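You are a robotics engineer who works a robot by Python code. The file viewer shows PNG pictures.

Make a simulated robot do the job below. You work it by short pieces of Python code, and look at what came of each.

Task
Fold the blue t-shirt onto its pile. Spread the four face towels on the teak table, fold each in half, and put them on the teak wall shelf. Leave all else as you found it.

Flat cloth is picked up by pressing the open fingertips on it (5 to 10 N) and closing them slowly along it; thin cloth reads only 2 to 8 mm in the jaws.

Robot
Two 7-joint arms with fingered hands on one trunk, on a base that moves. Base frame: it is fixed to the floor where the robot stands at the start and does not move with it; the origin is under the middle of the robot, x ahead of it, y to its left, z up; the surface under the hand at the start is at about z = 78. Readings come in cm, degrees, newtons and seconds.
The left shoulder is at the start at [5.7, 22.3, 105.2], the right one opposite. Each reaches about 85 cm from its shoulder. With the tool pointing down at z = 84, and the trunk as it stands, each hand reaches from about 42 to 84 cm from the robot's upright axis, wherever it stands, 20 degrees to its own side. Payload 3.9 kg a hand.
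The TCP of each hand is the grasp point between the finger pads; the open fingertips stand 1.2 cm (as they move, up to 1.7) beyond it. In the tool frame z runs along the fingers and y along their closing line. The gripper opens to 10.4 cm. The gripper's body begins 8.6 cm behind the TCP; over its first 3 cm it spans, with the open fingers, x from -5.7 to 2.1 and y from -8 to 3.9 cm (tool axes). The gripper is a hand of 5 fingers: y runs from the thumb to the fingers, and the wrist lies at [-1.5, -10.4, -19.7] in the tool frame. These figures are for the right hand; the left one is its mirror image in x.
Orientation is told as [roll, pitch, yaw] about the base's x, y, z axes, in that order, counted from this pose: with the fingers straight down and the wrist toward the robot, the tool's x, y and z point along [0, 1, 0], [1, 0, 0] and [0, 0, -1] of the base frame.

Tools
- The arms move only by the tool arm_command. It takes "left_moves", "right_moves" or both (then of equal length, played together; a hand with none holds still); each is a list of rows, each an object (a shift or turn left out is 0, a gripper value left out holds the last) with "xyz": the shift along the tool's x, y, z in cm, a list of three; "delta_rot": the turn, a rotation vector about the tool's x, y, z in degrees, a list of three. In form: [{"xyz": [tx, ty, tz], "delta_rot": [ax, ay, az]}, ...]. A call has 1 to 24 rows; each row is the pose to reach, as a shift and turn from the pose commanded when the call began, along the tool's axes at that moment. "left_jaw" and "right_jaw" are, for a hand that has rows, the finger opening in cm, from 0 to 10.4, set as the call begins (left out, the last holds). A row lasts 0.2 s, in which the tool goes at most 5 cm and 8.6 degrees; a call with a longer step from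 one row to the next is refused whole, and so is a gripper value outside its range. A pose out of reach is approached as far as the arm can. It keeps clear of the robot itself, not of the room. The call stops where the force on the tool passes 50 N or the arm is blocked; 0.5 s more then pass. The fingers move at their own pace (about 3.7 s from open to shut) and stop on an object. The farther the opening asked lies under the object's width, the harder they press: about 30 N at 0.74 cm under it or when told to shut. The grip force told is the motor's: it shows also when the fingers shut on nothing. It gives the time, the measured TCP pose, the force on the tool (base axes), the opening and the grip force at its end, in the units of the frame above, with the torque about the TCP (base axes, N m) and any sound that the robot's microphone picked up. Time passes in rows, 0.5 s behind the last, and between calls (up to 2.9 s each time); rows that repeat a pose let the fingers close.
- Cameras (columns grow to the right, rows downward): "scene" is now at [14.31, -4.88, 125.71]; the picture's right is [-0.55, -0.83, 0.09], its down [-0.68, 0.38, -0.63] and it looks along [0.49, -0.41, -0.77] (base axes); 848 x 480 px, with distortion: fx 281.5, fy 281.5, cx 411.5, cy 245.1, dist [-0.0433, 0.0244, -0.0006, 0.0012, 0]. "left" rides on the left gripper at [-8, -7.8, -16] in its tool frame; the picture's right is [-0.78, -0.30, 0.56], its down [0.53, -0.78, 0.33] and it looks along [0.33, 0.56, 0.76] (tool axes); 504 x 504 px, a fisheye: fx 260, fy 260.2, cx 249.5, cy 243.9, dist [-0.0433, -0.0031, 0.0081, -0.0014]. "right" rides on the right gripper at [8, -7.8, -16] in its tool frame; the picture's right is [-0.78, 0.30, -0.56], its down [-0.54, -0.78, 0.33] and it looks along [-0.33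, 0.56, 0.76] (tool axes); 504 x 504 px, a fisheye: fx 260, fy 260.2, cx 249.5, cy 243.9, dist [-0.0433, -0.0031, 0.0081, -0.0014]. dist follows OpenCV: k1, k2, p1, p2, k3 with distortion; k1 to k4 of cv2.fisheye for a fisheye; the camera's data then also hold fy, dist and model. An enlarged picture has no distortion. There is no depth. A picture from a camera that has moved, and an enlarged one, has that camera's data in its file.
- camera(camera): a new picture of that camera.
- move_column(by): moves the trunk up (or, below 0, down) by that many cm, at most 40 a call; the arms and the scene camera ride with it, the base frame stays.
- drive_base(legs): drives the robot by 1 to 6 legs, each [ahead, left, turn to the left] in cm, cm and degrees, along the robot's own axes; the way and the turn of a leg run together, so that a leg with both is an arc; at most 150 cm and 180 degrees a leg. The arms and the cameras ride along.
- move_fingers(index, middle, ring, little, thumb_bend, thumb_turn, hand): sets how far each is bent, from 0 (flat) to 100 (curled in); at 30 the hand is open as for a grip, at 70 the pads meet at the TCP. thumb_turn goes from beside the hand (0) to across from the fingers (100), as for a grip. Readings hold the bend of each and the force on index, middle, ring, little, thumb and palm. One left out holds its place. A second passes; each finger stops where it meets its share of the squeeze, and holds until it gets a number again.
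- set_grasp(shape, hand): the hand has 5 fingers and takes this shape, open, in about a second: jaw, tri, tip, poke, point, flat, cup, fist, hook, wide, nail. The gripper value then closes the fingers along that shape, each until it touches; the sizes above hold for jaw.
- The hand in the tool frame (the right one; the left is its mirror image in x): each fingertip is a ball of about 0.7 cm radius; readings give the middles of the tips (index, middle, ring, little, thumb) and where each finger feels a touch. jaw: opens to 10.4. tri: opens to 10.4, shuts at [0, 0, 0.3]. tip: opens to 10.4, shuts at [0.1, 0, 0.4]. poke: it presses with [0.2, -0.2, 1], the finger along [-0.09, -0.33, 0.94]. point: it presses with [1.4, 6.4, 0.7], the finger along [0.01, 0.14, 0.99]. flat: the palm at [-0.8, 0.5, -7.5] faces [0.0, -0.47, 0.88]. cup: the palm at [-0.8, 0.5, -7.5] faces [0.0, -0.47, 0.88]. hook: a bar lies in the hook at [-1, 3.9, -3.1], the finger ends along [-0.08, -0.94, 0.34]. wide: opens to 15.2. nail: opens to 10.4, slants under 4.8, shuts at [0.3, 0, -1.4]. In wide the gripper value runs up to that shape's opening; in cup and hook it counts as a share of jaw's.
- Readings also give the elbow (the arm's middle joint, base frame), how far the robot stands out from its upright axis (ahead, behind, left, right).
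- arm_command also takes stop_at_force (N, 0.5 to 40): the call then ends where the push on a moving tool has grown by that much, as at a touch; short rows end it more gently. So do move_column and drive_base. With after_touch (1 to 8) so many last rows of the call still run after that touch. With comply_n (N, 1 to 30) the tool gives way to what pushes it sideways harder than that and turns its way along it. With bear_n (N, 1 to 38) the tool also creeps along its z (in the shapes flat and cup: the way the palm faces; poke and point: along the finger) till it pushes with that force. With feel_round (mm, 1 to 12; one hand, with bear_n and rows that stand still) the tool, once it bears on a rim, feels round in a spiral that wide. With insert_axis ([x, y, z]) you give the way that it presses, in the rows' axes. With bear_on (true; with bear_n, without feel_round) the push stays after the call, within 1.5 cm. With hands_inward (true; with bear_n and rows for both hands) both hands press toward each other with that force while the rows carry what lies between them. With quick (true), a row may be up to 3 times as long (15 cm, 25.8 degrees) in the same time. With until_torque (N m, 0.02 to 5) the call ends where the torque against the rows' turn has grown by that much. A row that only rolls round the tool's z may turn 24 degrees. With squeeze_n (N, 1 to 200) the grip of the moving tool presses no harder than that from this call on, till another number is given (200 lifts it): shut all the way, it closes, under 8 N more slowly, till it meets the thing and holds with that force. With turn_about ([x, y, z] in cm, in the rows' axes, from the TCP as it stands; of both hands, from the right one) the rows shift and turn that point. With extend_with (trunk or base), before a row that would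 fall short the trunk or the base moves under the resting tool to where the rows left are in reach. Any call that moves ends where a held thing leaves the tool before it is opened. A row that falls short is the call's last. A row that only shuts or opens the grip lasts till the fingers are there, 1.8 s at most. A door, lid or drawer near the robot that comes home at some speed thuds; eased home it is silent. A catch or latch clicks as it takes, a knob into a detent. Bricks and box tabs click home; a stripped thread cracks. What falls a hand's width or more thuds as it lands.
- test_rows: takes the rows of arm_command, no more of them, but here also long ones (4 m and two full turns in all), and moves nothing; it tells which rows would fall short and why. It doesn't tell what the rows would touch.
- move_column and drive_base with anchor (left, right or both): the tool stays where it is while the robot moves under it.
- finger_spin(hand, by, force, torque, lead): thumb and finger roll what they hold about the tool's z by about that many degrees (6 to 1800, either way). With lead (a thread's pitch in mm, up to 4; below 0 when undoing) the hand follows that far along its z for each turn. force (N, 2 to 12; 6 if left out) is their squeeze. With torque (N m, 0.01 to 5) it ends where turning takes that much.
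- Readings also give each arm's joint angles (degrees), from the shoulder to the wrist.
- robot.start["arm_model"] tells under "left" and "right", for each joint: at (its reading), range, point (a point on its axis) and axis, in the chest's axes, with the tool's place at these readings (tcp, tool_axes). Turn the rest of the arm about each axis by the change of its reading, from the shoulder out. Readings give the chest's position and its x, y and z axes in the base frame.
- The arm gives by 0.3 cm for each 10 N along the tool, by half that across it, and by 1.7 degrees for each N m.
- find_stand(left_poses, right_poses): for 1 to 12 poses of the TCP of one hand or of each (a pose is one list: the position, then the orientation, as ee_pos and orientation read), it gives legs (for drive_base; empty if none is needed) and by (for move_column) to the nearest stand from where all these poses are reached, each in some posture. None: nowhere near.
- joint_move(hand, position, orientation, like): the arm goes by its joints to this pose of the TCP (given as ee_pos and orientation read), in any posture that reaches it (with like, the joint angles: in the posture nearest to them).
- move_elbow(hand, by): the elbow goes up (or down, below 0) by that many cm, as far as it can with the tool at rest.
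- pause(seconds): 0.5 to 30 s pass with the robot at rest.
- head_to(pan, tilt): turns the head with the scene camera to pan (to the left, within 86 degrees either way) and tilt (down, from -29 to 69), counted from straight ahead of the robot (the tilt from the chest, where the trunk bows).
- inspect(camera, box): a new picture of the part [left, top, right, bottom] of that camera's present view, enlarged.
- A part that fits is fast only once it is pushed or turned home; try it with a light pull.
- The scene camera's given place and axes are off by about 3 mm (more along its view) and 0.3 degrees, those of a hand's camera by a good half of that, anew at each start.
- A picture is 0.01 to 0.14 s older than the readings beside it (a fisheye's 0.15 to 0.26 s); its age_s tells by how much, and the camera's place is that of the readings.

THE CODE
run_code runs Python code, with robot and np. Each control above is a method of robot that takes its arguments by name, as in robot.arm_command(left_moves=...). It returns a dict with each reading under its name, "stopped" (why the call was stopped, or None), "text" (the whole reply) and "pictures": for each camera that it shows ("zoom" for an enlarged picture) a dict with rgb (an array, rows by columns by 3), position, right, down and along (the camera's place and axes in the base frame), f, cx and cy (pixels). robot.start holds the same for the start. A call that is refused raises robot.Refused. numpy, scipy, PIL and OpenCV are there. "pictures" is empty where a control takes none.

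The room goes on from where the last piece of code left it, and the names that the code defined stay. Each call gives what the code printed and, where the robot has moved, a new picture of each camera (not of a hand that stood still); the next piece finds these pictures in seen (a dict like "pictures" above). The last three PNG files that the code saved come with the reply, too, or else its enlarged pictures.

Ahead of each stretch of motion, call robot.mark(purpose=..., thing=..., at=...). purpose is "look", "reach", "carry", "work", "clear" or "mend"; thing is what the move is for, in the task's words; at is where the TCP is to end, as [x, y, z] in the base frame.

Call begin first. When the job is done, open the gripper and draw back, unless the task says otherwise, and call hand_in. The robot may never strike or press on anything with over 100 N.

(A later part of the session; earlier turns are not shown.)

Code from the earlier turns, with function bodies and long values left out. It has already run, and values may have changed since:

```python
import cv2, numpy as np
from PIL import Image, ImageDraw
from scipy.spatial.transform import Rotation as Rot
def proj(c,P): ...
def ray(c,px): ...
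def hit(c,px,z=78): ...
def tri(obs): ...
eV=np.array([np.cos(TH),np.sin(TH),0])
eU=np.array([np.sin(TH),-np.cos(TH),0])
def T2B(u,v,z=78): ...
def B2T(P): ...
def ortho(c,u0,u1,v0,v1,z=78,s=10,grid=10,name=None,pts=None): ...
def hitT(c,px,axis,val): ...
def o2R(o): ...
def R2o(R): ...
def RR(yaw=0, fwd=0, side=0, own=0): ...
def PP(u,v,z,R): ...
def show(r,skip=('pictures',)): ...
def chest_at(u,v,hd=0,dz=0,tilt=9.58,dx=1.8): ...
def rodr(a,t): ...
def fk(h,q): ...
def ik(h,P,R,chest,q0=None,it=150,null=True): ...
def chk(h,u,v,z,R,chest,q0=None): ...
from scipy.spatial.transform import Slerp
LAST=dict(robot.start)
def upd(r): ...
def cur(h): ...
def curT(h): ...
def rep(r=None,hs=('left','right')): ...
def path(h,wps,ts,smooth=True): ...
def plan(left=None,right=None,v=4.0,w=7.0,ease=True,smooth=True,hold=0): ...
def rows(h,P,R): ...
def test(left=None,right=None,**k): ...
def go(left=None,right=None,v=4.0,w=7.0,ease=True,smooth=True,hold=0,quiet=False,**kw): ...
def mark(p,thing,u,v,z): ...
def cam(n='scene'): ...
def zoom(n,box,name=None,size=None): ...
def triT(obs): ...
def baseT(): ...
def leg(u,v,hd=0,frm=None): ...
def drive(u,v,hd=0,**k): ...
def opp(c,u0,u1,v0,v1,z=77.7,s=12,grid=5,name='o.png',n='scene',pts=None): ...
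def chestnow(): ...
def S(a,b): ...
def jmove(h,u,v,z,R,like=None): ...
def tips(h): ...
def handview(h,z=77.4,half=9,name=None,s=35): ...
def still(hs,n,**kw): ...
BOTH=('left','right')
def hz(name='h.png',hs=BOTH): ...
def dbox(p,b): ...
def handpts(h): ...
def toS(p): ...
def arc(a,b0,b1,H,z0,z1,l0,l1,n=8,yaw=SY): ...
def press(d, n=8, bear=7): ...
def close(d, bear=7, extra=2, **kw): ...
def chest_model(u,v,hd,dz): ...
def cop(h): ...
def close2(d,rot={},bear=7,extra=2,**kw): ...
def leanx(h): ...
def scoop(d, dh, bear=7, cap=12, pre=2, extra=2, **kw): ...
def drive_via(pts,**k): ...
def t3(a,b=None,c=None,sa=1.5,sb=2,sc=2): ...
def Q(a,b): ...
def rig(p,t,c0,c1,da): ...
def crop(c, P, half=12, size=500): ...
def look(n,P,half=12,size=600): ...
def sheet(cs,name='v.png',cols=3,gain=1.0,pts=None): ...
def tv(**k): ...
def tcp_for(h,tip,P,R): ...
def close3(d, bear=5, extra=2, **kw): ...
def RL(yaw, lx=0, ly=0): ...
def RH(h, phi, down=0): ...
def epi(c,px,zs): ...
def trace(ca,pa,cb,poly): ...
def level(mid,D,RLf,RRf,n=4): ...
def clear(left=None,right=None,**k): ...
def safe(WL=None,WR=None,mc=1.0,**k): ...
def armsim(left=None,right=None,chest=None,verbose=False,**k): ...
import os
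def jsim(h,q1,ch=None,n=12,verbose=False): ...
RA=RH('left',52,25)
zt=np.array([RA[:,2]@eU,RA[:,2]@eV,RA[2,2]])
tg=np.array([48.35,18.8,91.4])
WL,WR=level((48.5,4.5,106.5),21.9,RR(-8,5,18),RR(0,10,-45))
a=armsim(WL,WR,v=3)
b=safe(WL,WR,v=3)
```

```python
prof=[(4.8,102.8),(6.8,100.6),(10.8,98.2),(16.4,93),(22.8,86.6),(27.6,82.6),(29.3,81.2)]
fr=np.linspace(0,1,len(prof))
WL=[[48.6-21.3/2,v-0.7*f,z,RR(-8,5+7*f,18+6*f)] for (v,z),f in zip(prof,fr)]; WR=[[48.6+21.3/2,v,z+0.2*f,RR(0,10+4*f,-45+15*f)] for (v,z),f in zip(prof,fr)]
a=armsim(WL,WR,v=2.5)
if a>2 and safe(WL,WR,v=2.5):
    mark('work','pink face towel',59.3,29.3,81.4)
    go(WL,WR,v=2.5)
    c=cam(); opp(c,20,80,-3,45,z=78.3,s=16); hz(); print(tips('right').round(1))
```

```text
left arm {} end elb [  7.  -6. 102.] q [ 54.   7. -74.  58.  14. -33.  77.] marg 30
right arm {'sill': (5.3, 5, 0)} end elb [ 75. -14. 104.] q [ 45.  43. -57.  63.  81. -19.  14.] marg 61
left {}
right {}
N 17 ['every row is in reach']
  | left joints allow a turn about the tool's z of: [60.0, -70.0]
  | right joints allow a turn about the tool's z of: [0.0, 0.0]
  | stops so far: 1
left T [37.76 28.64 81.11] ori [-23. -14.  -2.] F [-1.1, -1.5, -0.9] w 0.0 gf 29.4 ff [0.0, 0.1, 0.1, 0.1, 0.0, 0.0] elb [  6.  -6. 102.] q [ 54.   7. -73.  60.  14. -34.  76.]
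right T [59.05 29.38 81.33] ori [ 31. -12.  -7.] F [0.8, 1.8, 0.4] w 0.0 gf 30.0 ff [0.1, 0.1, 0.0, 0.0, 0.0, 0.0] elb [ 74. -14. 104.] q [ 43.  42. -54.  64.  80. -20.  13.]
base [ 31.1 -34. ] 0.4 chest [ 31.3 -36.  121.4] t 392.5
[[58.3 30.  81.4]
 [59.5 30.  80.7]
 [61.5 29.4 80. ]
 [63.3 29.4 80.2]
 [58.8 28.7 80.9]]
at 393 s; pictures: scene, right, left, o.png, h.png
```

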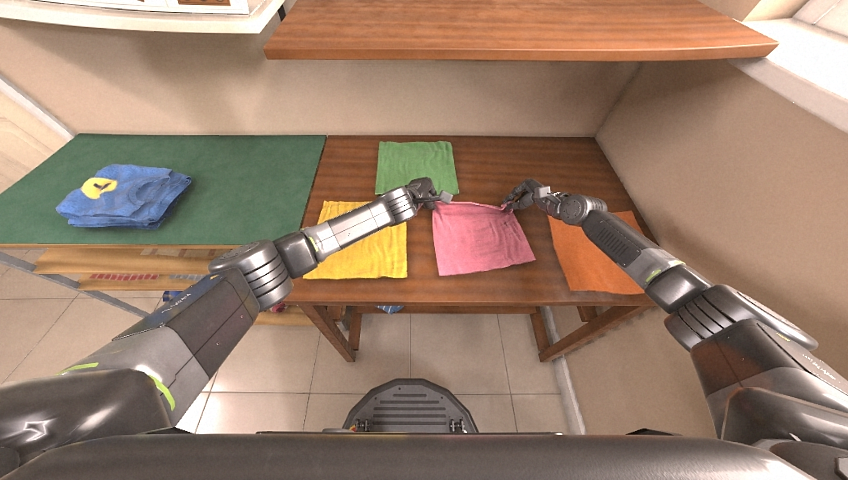

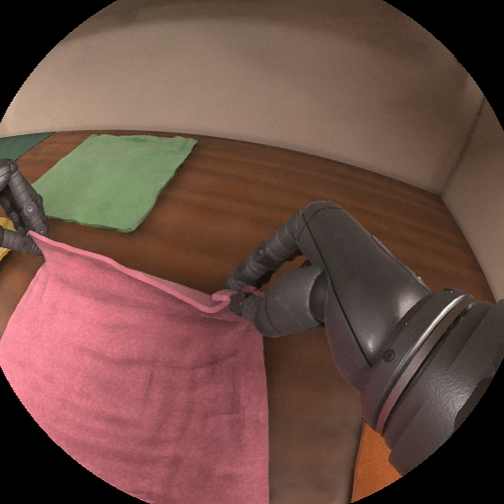

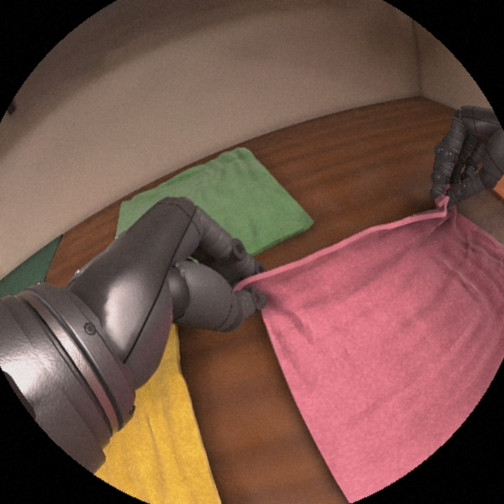

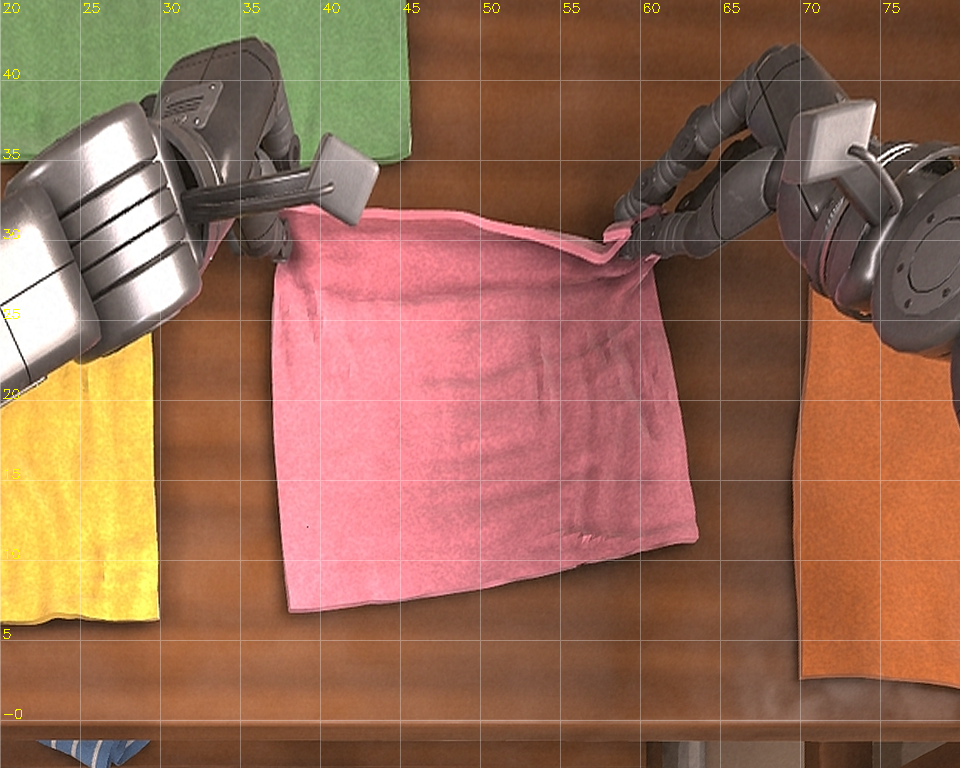

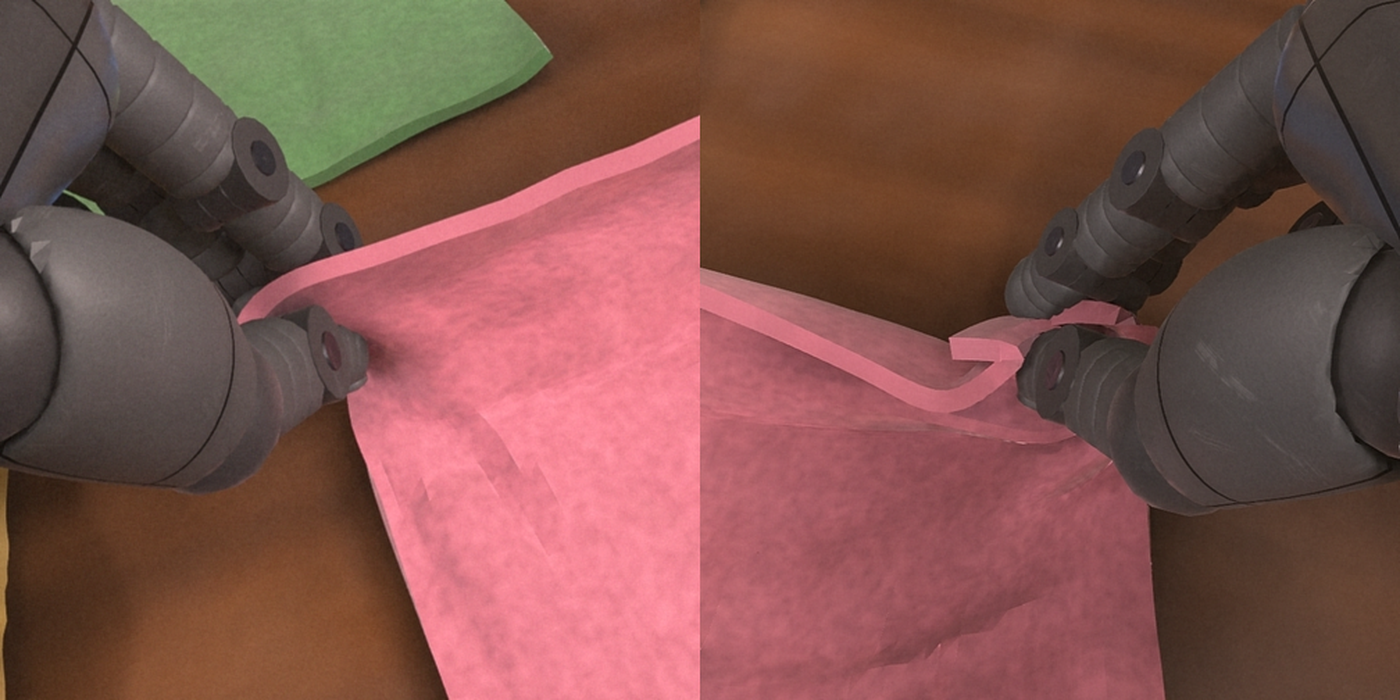

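```python
V=[look('scene',(57,11,78.5),8),look('right',(57,11,78.5),8),look('left',(57,11,78.5),8),look('scene',(59,28,80),6),look('left',(59,28,80),6),look('right',(59,28,80),6)]; sheet(V,gain=1.1)
```

```text
at 393 s; pictures: v.png
```

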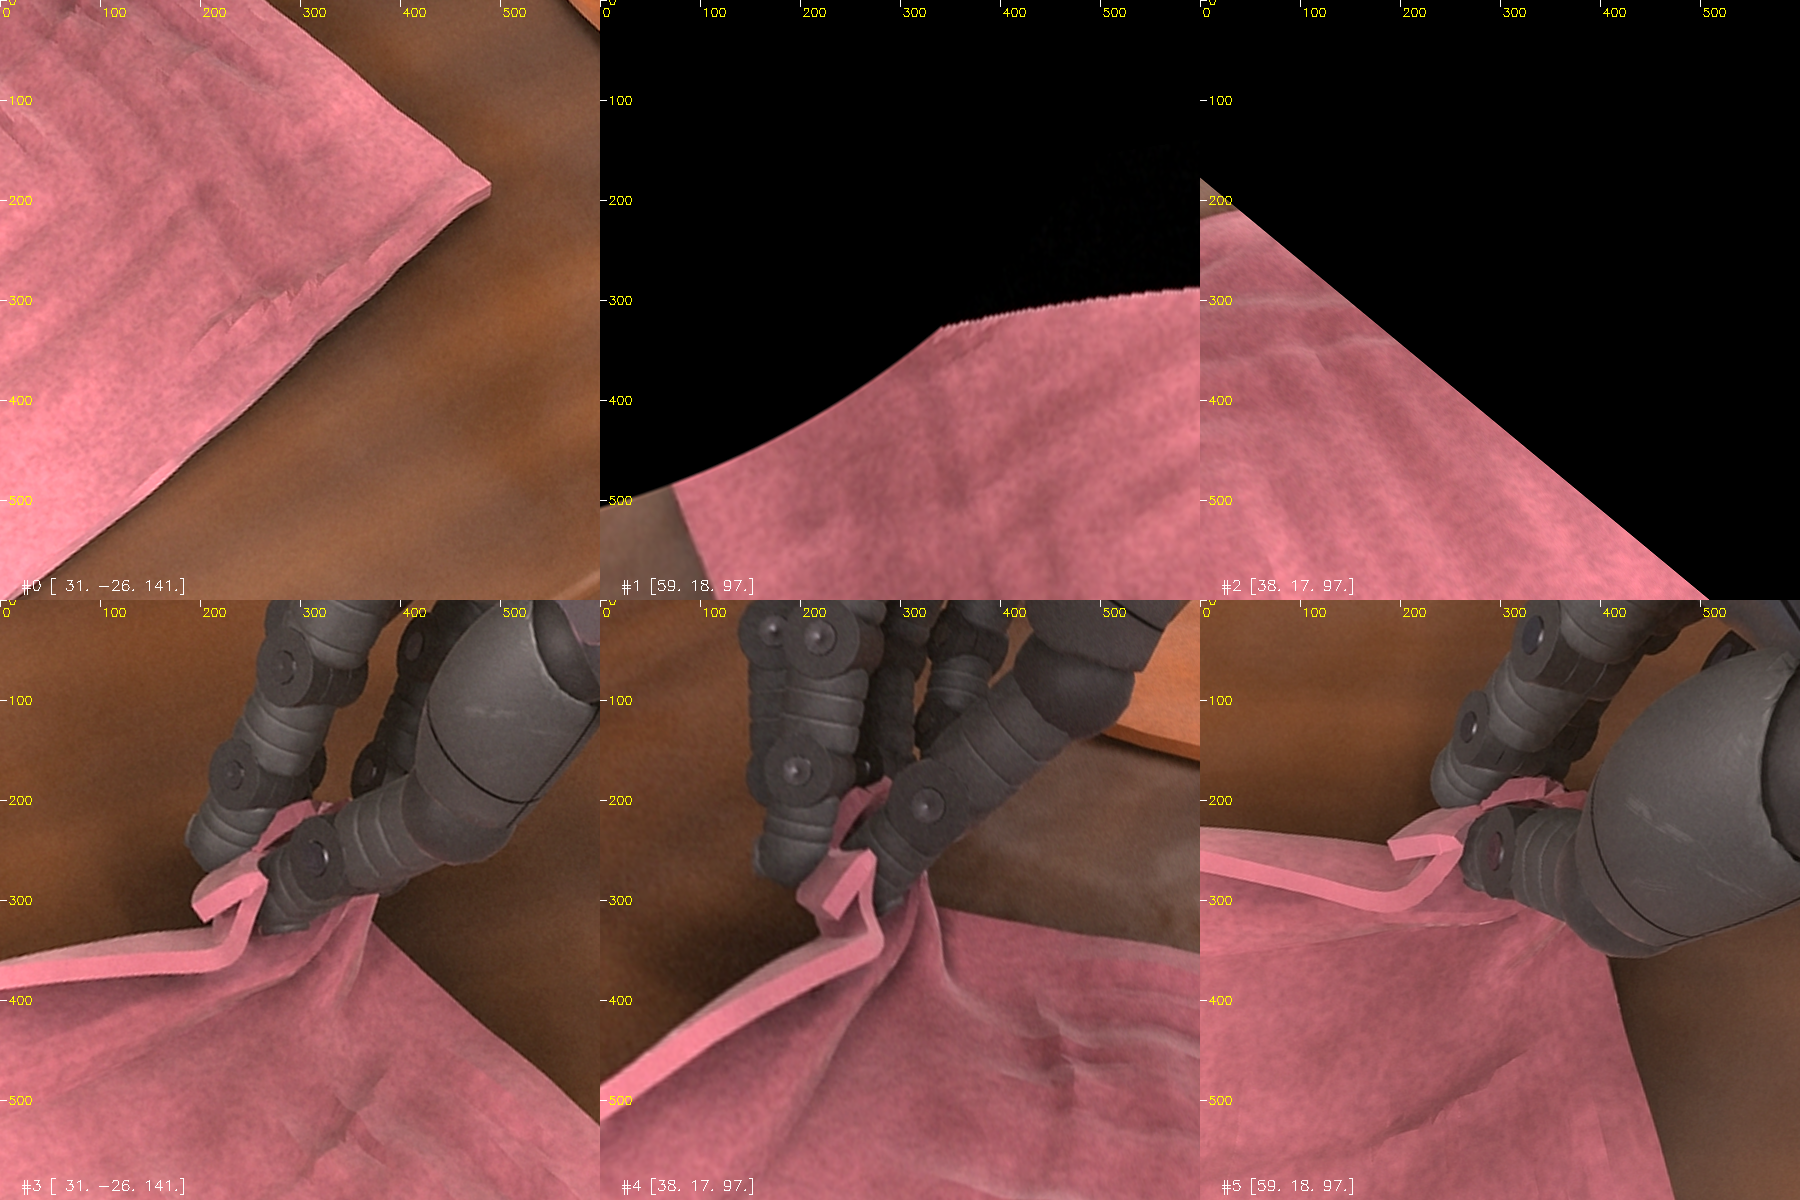

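```python
Rl,Rr=cur('left')[1],cur('right')[1]
WL=[[37.0,30.5,81.0,RR(-8,14,22)],[35.5,32.6,81.4,RR(-8,18,20)],[34,33,83.5,RR(-5,20,16)],[33,30,87,RR(0,15,10)]]
WR=[[59,32.5,81.0,RR(0,17,-24)],[59,36.5,81.1,RR(0,24,-16)],[59.5,38,83.5,RR(0,27,-12)],[58,33,87,RR(4,18,-8)]]
a=armsim(WL,WR,v=2); b=safe(WL,WR,v=2); print(a,b)
if a>1 and b:
    mark('clear','pink face towel',58,33,87)
    still(BOTH,3,left_jaw=2.7,right_jaw=2.7)
    go(WL,WR,v=2)
c=cam(); opp(c,20,80,-3,45,z=78.3,s=16); print(LAST['stands out'])
```

```text
left arm {} end elb [  5.  -4. 105.] q [ 59.  10. -72.  69.  12. -56.  74.] marg 33
right arm {} end elb [ 72. -12. 104.] q [ 47.  37. -48.  71.  36. -36.  32.] marg 60
left {}
right {}
N 10 ['every row is in reach']
13.3 True
  | left joints allow a turn about the tool's z of: [60.0, -70.0]
  | right joints allow a turn about the tool's z of: [0.0, 0.0]
  | stops so far: 1
left T [37.8  28.76 81.09] ori [-23. -14.  -2.] F [-0.2, 0.9, -0.3] w 2.83 gf 0.0 ff [0.0, 0.1, 0.0, 0.0, 0.0, 0.0] elb [  7.  -6. 102.] q [ 54.   7. -73.  59.  15. -34.  76.]
right T [59.01 29.45 81.31] ori [ 31. -12.  -7.] F [-0.2, -0.6, 0.2] w 2.78 gf 0.2 ff [0.0, 0.0, 0.1, 0.1, 0.0, 0.0] elb [ 74. -14. 104.] q [ 43.  42. -54.  64.  80. -21.  14.]
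base [ 31.1 -34. ] 0.4 chest [ 31.3 -35.9 121.4] t 394.7
  | left joints allow a turn about the tool's z of: [40.0, -70.0]
  | right joints allow a turn about the tool's z of: [110.0, -10.0]
  | stops so far: 1
left T [32.87 29.96 86.98] ori [-10. -15.   3.] F [0.1, 0.8, 0.1] w 2.83 gf 0.0 ff [0.0, 0.0, 0.0, 0.1, 0.0, 0.0] elb [  5.  -4. 105.] q [ 59.  10. -73.  70.  12. -56.  75.]
right T [58.05 32.97 87.  ] ori [  7. -18.   1.] F [-0.1, -0.2, 0.3] w 2.78 gf 0.0 ff [0.0, 0.0, 0.0, 0.1, 0.0, 0.0] elb [ 72. -12. 104.] q [ 47.  37. -47.  72.  35. -36.  32.]
base [ 31.1 -34. ] 0.4 chest [ 31.3 -35.9 121.4] t 397.2
[71.0, 35.0, 34.0, 49.0]
at 397 s; pictures: scene, right, left, o.png
```

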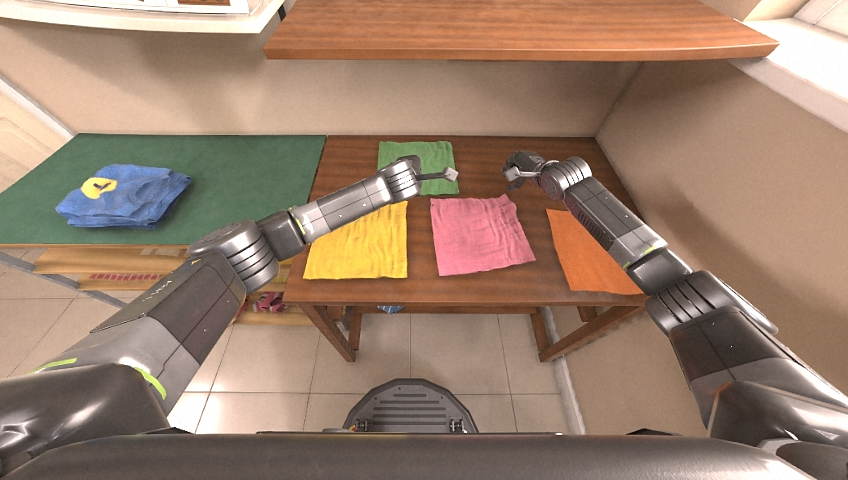

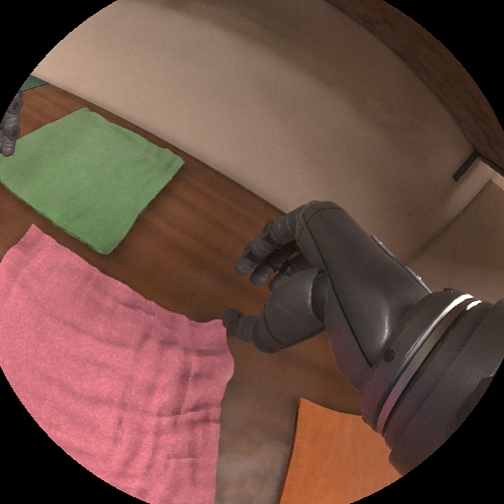

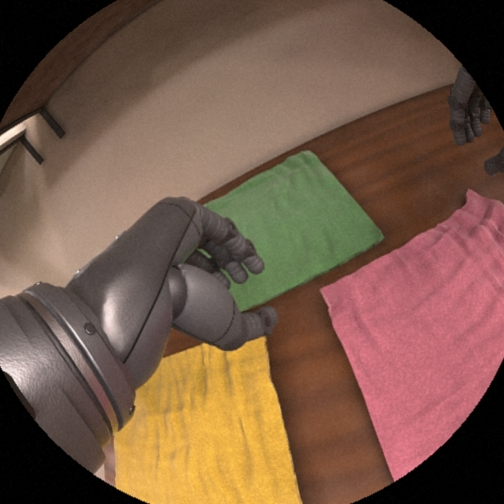

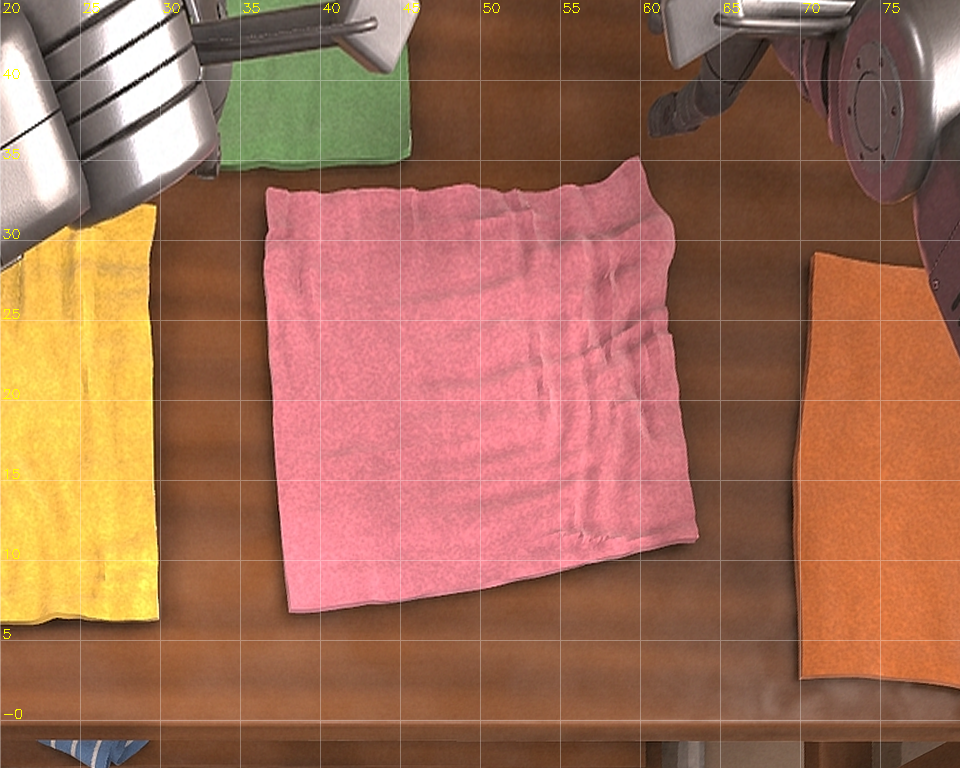

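```python
mark('reach','pink face towel',58,32.5,79.5)
drive(36,-27,0)
RPl=RL(-6,-3,6); RPr=RL(14,-3,-6)
WL=[[38.9,31.9,82.5,RPl]]; WR=[[58.3,33.0,82.5,RPr]]
a=armsim(WL,WR,v=2.5); b=safe(WL,WR,v=2.5); print(a,b)
if a>1 and b: go(WL,WR,v=2.5)
def hv2(z=78.4,name='o.png',half=7):
    ims=[]
    for h in BOTH:
        handview(h,z=z,half=half,name='t.png',s=45); ims.append(np.array(Image.open('t.png')))
    os.remove('t.png'); Image.fromarray(np.hstack(ims)).save(name)
hv2(); print(tips('left').round(1)); print(tips('right').round(1))
```

```text
| stops so far: 1
left T [38.31 36.87 87.06] ori [-10. -15.   2.] F [0.0, 0.8, -0.1] w 2.83 gf 0.1 ff [0.1, 0.0, 0.1, 0.0, 0.0, 0.1] elb [ 10.   3. 105.] q [ 59.  10. -73.  70.  12. -56.  75.]
right T [63.51 39.67 87.14] ori [  7. -18.   1.] F [-0.5, 0.0, 0.1] w 2.78 gf 0.1 ff [0.0, 0.1, 0.0, 0.0, 0.0, 0.0] elb [ 77.  -5. 104.] q [ 47.  38. -47.  73.  35. -37.  32.]
base [ 36.  -26.3] -0.3 chest [ 36.1 -29.  121.4] t 399.0
left arm {} end elb [ 11.   4. 105.] q [ 61.   8. -74.  64.  35. -61.  57.] marg 31
right arm {} end elb [ 76.  -3. 105.] q [ 52.  35. -56.  71.  55. -53.  16.] marg 58
left {}
right {}
N 5 ['every row is in reach']
12.6 True
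  | left joints allow a turn about the tool's z of: [70.0, -60.0]
  | right joints allow a turn about the tool's z of: [110.0, -60.0]
  | stops so far: 1
left T [38.94 31.9  82.48] ori [-6.  3. -6.] F [-0.1, 0.1, 0.1] w 2.83 gf 0.1 ff [0.0, 0.1, 0.0, 0.0, 0.0, 0.0] elb [ 11.   3. 105.] q [ 60.   8. -74.  65.  34. -61.  56.]
right T [58.29 33.04 82.47] ori [ 6.  3. 14.] F [-0.2, -0.6, 0.2] w 2.78 gf 0.1 ff [0.0, 0.0, 0.0, 0.0, 0.1, 0.0] elb [ 76.  -3. 105.] q [ 52.  35. -55.  72.  54. -54.  16.]
base [ 36.  -26.3] -0.3 chest [ 36.1 -28.9 121.4] t 400.4
[[39.8 33.9 82. ]
 [38.1 34.1 81.9]
 [36.5 34.2 82. ]
 [34.8 34.7 83.2]
 [38.8 29.7 82.3]]
[[57.2 34.9 82. ]
 [58.8 35.3 81.9]
 [60.5 35.8 82.1]
 [61.9 36.3 83.2]
 [58.8 30.9 82.3]]
at 400 s; pictures: scene, right, left, o.png
```

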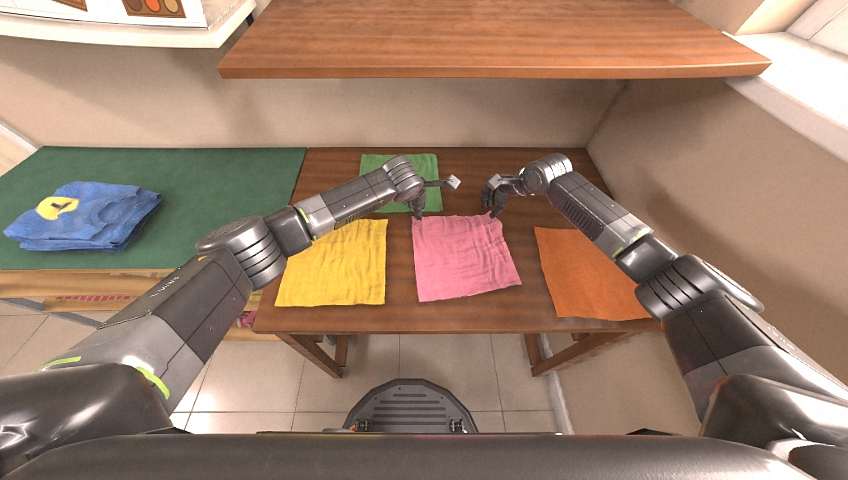

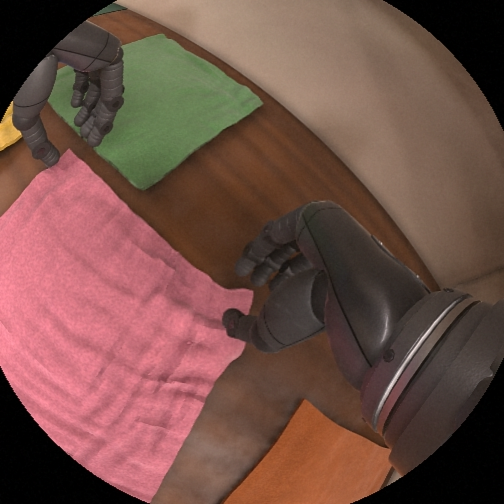

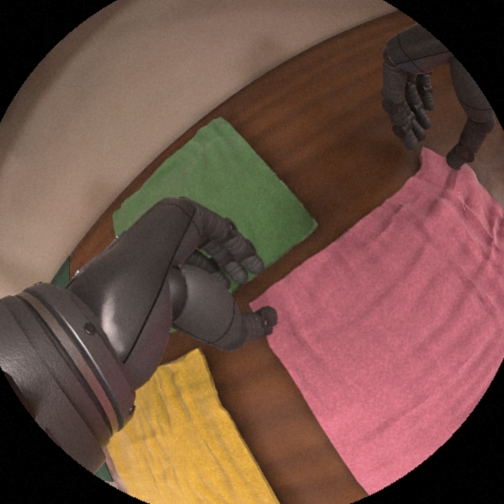

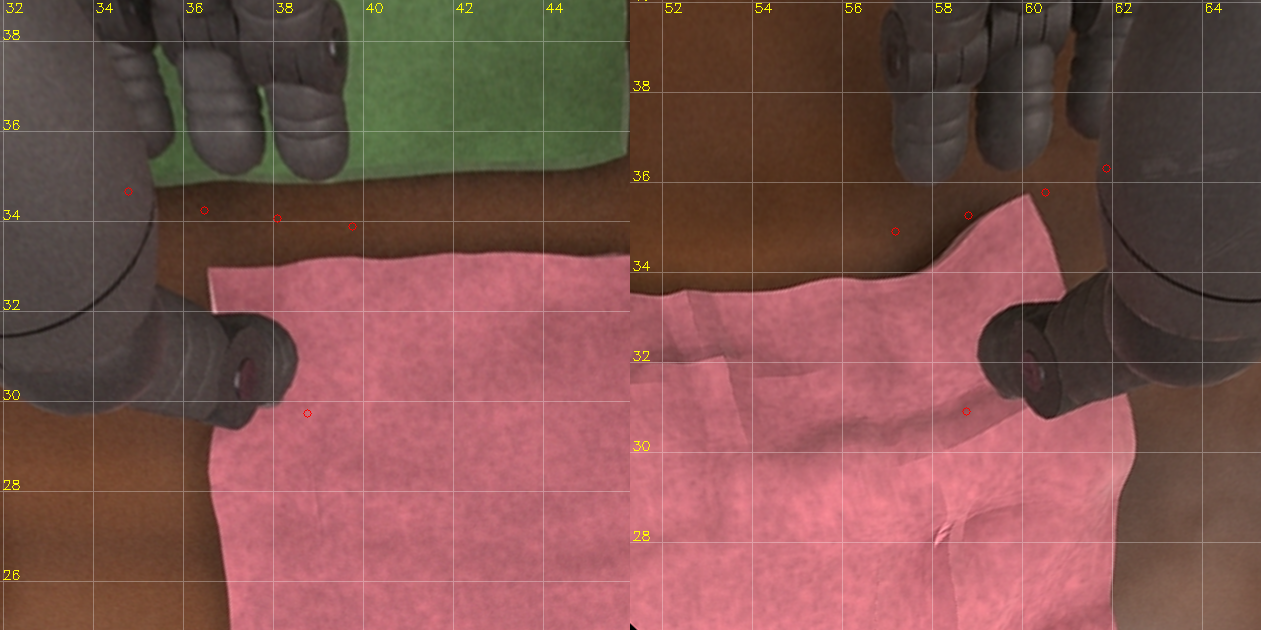

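```python
go([[38.85,31.8,80.2,RPl]],[[58.2,33.35,80.2,RPr]],v=2,quiet=True)
press({'left':[0,0],'right':[0,0]},7,7)
print(tips('left').round(2)[[0,1,4]],tips('right').round(2)[[0,1,4]]); hz('h2.png')
close({'left':-1,'right':-1})
hz('h.png'); c=cam(); opp(c,25,75,0,42,z=78.3,s=18)
```

```text
| left joints allow a turn about the tool's z of: [70.0, -50.0]
  | right joints allow a turn about the tool's z of: [100.0, -50.0]
  | stops so far: 1
left T [38.96 31.82 79.28] ori [-6.  3. -6.] F [1.1, 0.8, 8.5] w 2.39 gf 0.1 ff [0.0, 5.9, 0.1, 0.0, 0.0, 0.0] elb [ 12.   3. 104.] q [ 58.   6. -74.  60.  32. -57.  56.]
right T [58.05 33.33 79.47] ori [ 6.  3. 14.] F [0.2, -0.6, 7.5] w 2.51 gf 0.0 ff [0.1, 4.8, 0.0, 0.0, 0.0, 0.1] elb [ 75.  -3. 104.] q [ 50.  32. -55.  66.  54. -50.  13.]
base [ 36.  -26.3] -0.3 chest [ 36.1 -29.1 121.4] t 403.2
[[39.8  33.81 78.82]
 [38.05 33.9  78.69]
 [38.7  29.62 78.99]] [[56.94 35.21 79.03]
 [58.69 35.42 78.89]
 [58.51 31.2  79.31]]
  | left joints allow a turn about the tool's z of: [70.0, -60.0]
  | right joints allow a turn about the tool's z of: [110.0, -60.0]
  | stops so far: 1
left T [39.06 30.51 79.27] ori [-6.  3. -6.] F [-1.9, 0.5, 7.2] w 0.0 gf 29.7 ff [0.0, 0.0, 0.0, 0.0, 0.1, 0.1] elb [ 11.   2. 104.] q [ 57.   8. -74.  64.  30. -58.  58.]
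right T [58.37 32.07 79.5 ] ori [ 6.  3. 14.] F [0.1, -0.9, 7.0] w 0.0 gf 30.4 ff [0.0, 0.8, 0.0, 0.0, 0.1, 0.0] elb [ 76.  -4. 103.] q [ 48.  34. -55.  70.  54. -50.  15.]
base [ 36.  -26.3] -0.3 chest [ 36.1 -29.2 121.4] t 405.3
at 405 s; pictures: scene, right, left, h2.png, h.png, o.png
```

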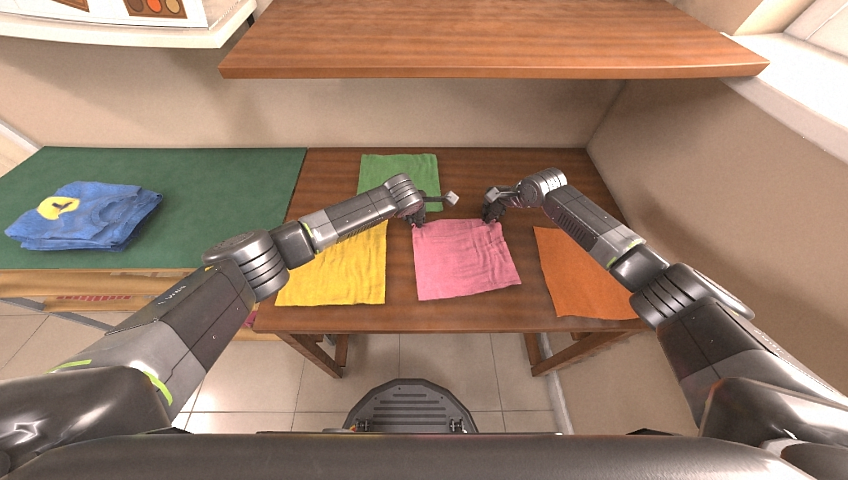

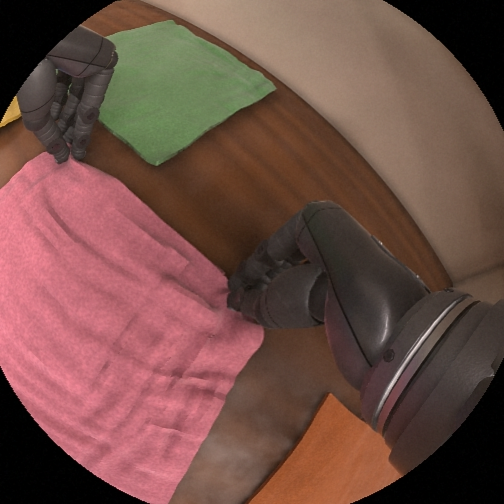

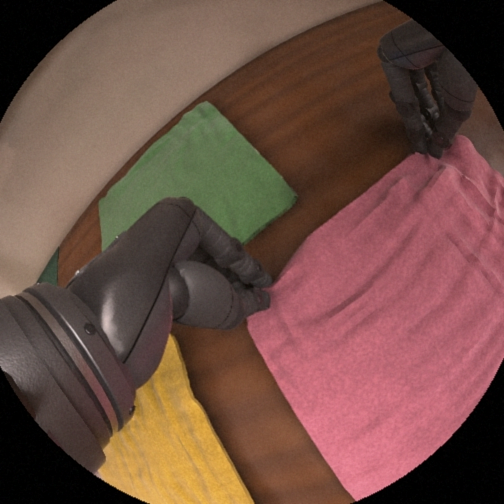

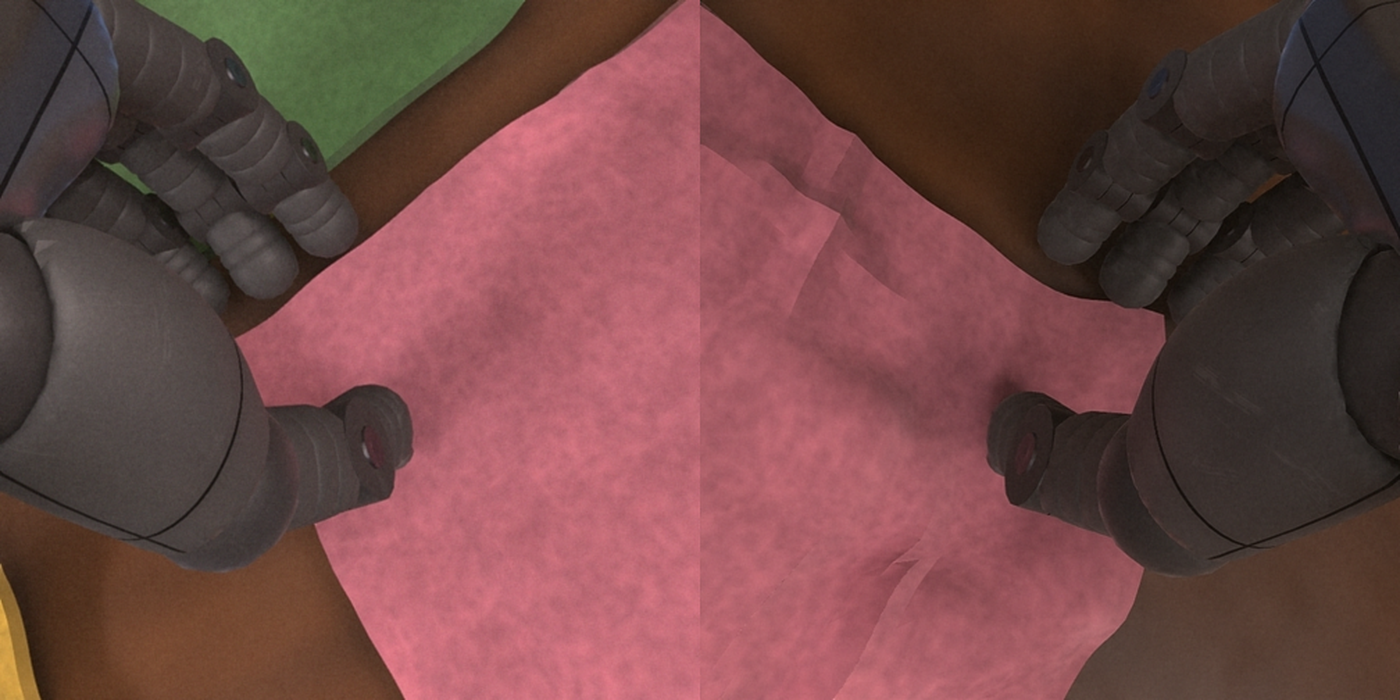

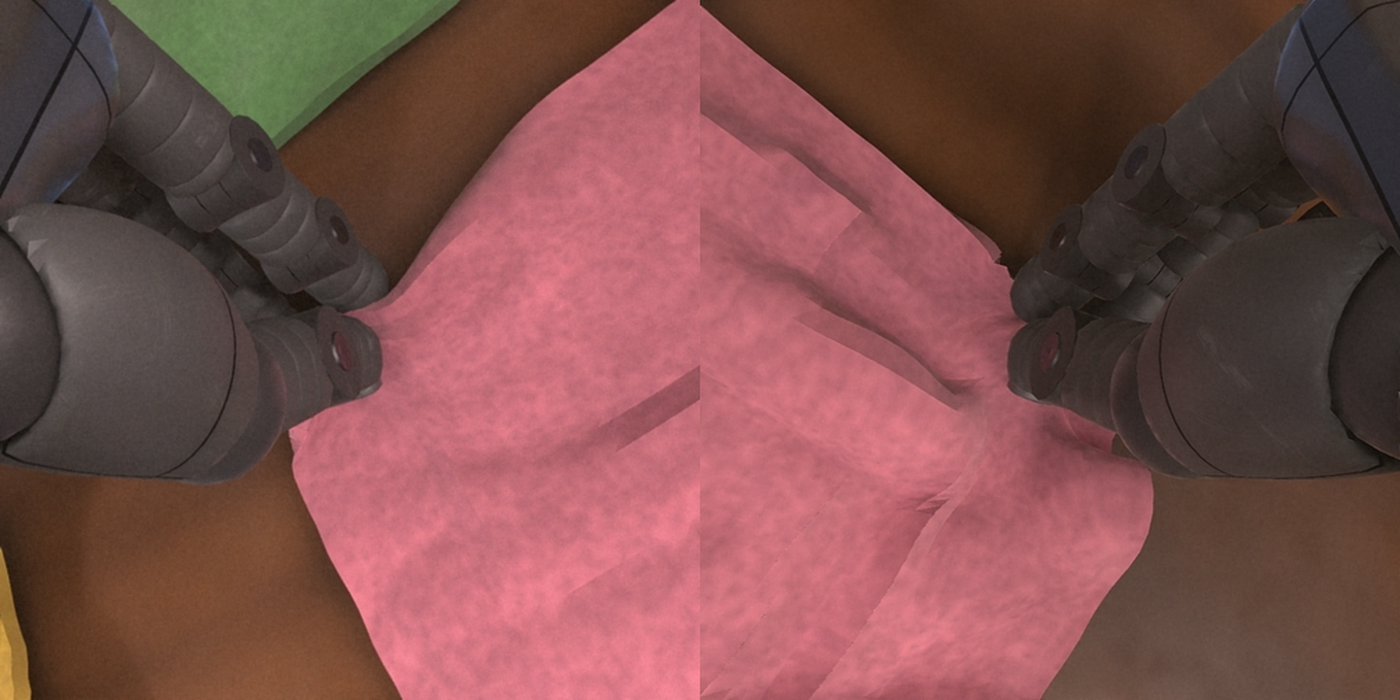

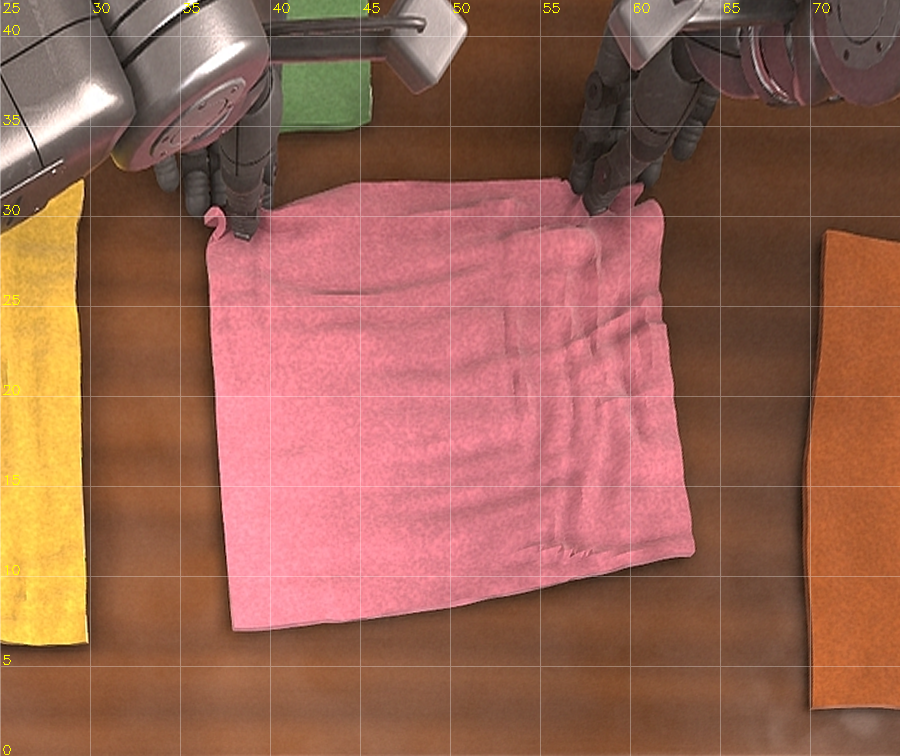

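```python
def foldpath(S,E,yaw,lean=25,H=7.0,z0=80.3,z1=81.0,n=8,inl=7):
    out={}
    for h in BOTH:
        s,e=np.array(S[h],float),np.array(E[h],float); W=[]; sg=1 if h=='left' else -1
        R1=Rot.from_euler('z',yaw,degrees=True).as_matrix()@RR(-3*sg,lean,inl*sg)
        sl=Slerp([0,1],Rot.from_matrix([cur(h)[1],R1]))
        for t in np.linspace(0,1,n+1):
            f=(1-np.cos(np.pi*t))/2; p=s+(e-s)*f
            W.append([p[0],p[1],z0+(z1-z0)*f+H*np.sin(np.pi*t)*(1 if t<0.5 else 1-0.5*(t-0.5)),sl(f).as_matrix()])
        out[h]=W
    return out['left'],out['right']
WL,WR=foldpath({'left':(38.3,30.7),'right':(58.8,34.2)},{'left':(39.8,10.1),'right':(60.5,13.6)},9,H=6.7,z0=80.5)
a=armsim(WL,WR,v=2); b=safe(WL,WR,v=2); print(a,b)
if a>1.5 and b:
    mark('work','pink face towel',60.5,13.6,81)
    go(WL,WR,v=2)
    hz('h.png'); c=cam(); opp(c,25,75,0,42,z=78.6,s=18)
```

```text
left arm {} end elb [ 9. -5. 96.] q [  39.   12.  -96.  107.  -25. -100.  101.] marg 15
right arm {} end elb [ 85. -27. 102.] q [ -7.  55. -30. 118. -12. -28.  68.] marg 26
left {}
right {}
N 17 ['every row is in reach']
6.4 True
  | left joints allow a turn about the tool's z of: [130.0, -50.0]
  | right joints allow a turn about the tool's z of: [130.0, -290.0]
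  | stops so far: 1
left T [39.82 10.04 80.79] ori [ -7. -25.   9.] F [-0.8, -4.9, -0.2] w 0.0 gf 29.9 ff [0.0, 0.0, 0.0, 0.0, 0.1, 0.0] elb [ 9. -6. 96.] q [ 38.  13. -95. 107. -26. -99. 101.]
right T [60.15 13.28 80.73] ori [  7. -25.   9.] F [1.4, 5.5, 1.4] w 0.0 gf 29.4 ff [0.0, 0.1, 0.0, 0.0, 0.0, 0.0] elb [ 84. -27. 102.] q [ -8.  54. -29. 118. -12. -28.  67.]
base [ 36.  -26.3] -0.3 chest [ 36.2 -29.2 121.4] t 409.3
at 409 s; pictures: scene, right, left, h.png, o.png
```

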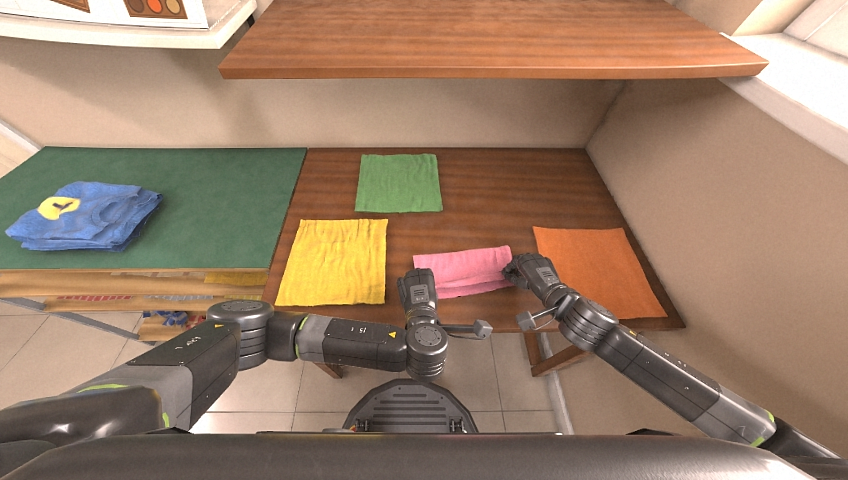

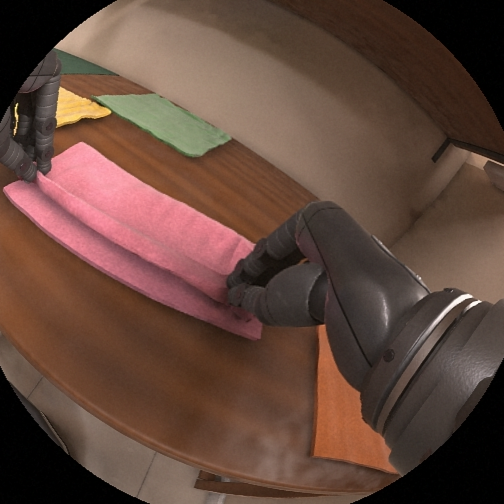

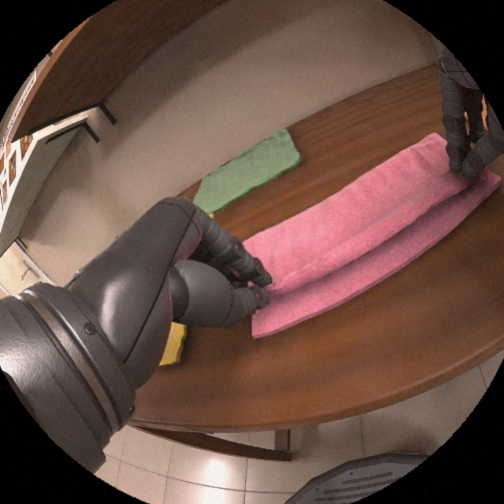

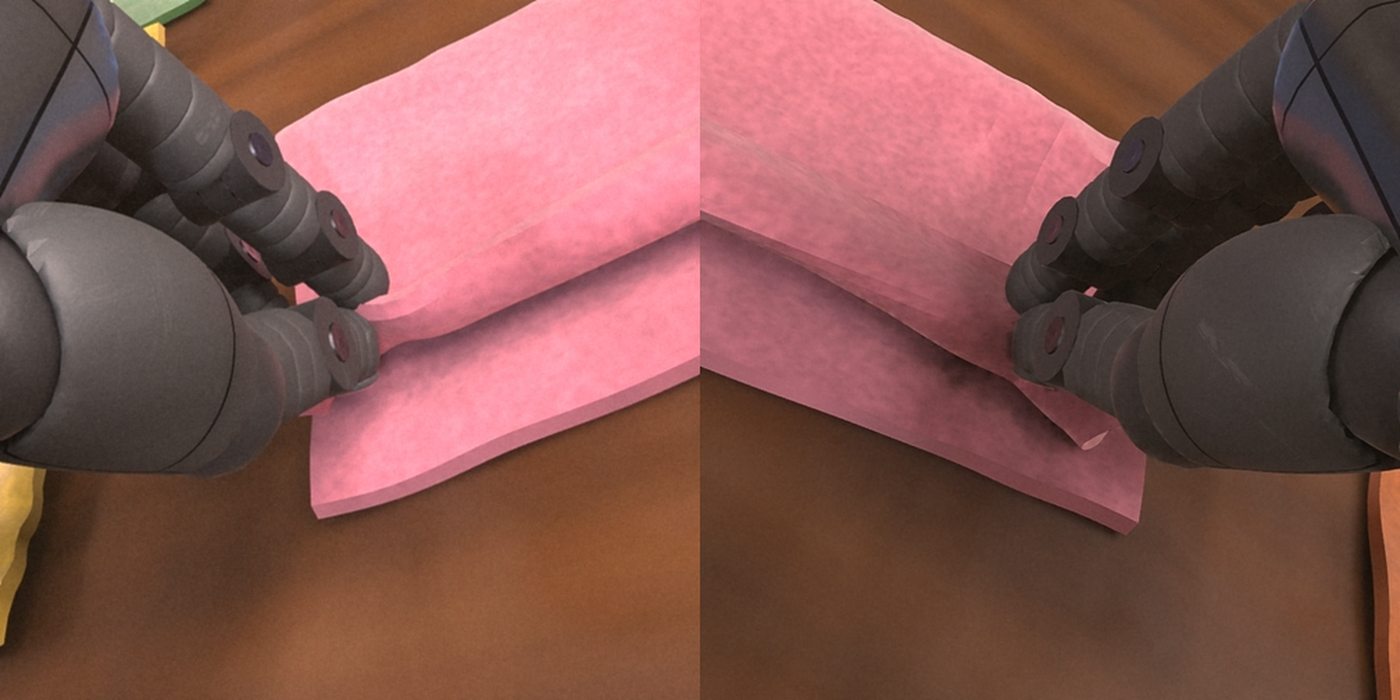

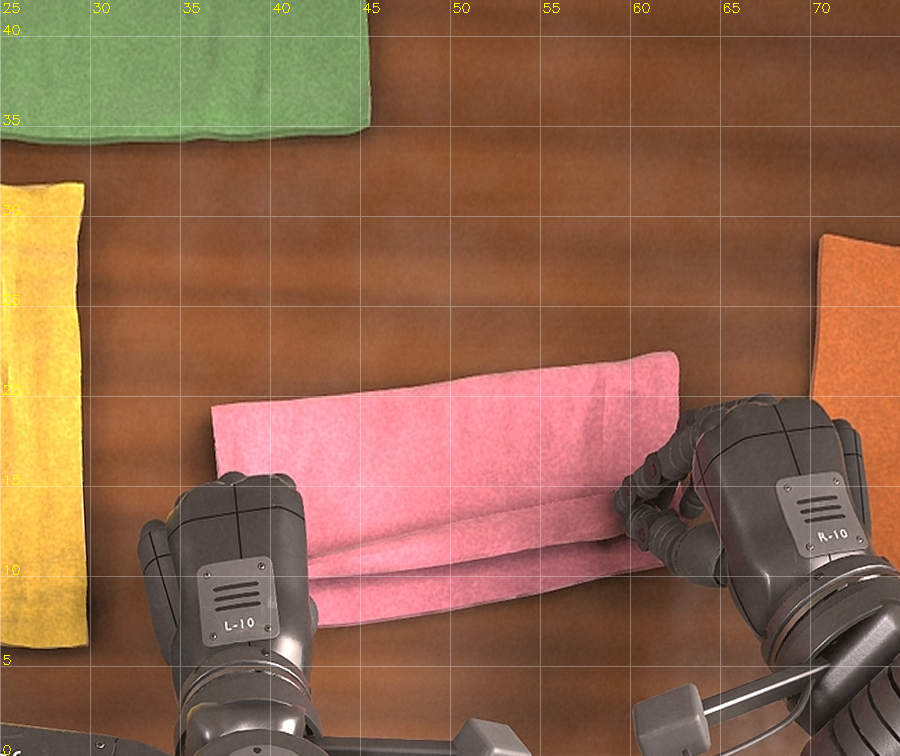

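```python
mark('clear','pink face towel',60.5,9,81)
still(BOTH,3,left_jaw=2.7,right_jaw=2.7)
hz('h.png'); c=cam(); opp(c,30,70,0,28,z=78.6,s=22)
```

```text
| left joints allow a turn about the tool's z of: [130.0, -50.0]
  | right joints allow a turn about the tool's z of: [120.0, -290.0]
  | stops so far: 1
left T [39.99 10.09 80.71] ori [ -7. -25.   9.] F [0.5, 1.2, -0.2] w 2.83 gf 0.0 ff [0.0, 0.0, 0.1, 0.1, 0.1, 0.0] elb [ 9. -6. 96.] q [ 38.  12. -95. 106. -26. -99. 101.]
right T [59.85 13.18 80.74] ori [  6. -25.   9.] F [-0.3, -0.7, 0.3] w 2.92 gf 0.1 ff [0.0, 0.0, 0.1, 0.0, 0.0, 0.0] elb [ 84. -27. 101.] q [ -8.  54. -29. 118. -12. -29.  66.]
base [ 36.  -26.3] -0.3 chest [ 36.2 -29.2 121.4] t 412.7
at 413 s; pictures: scene, right, left, h.png, o.png
```

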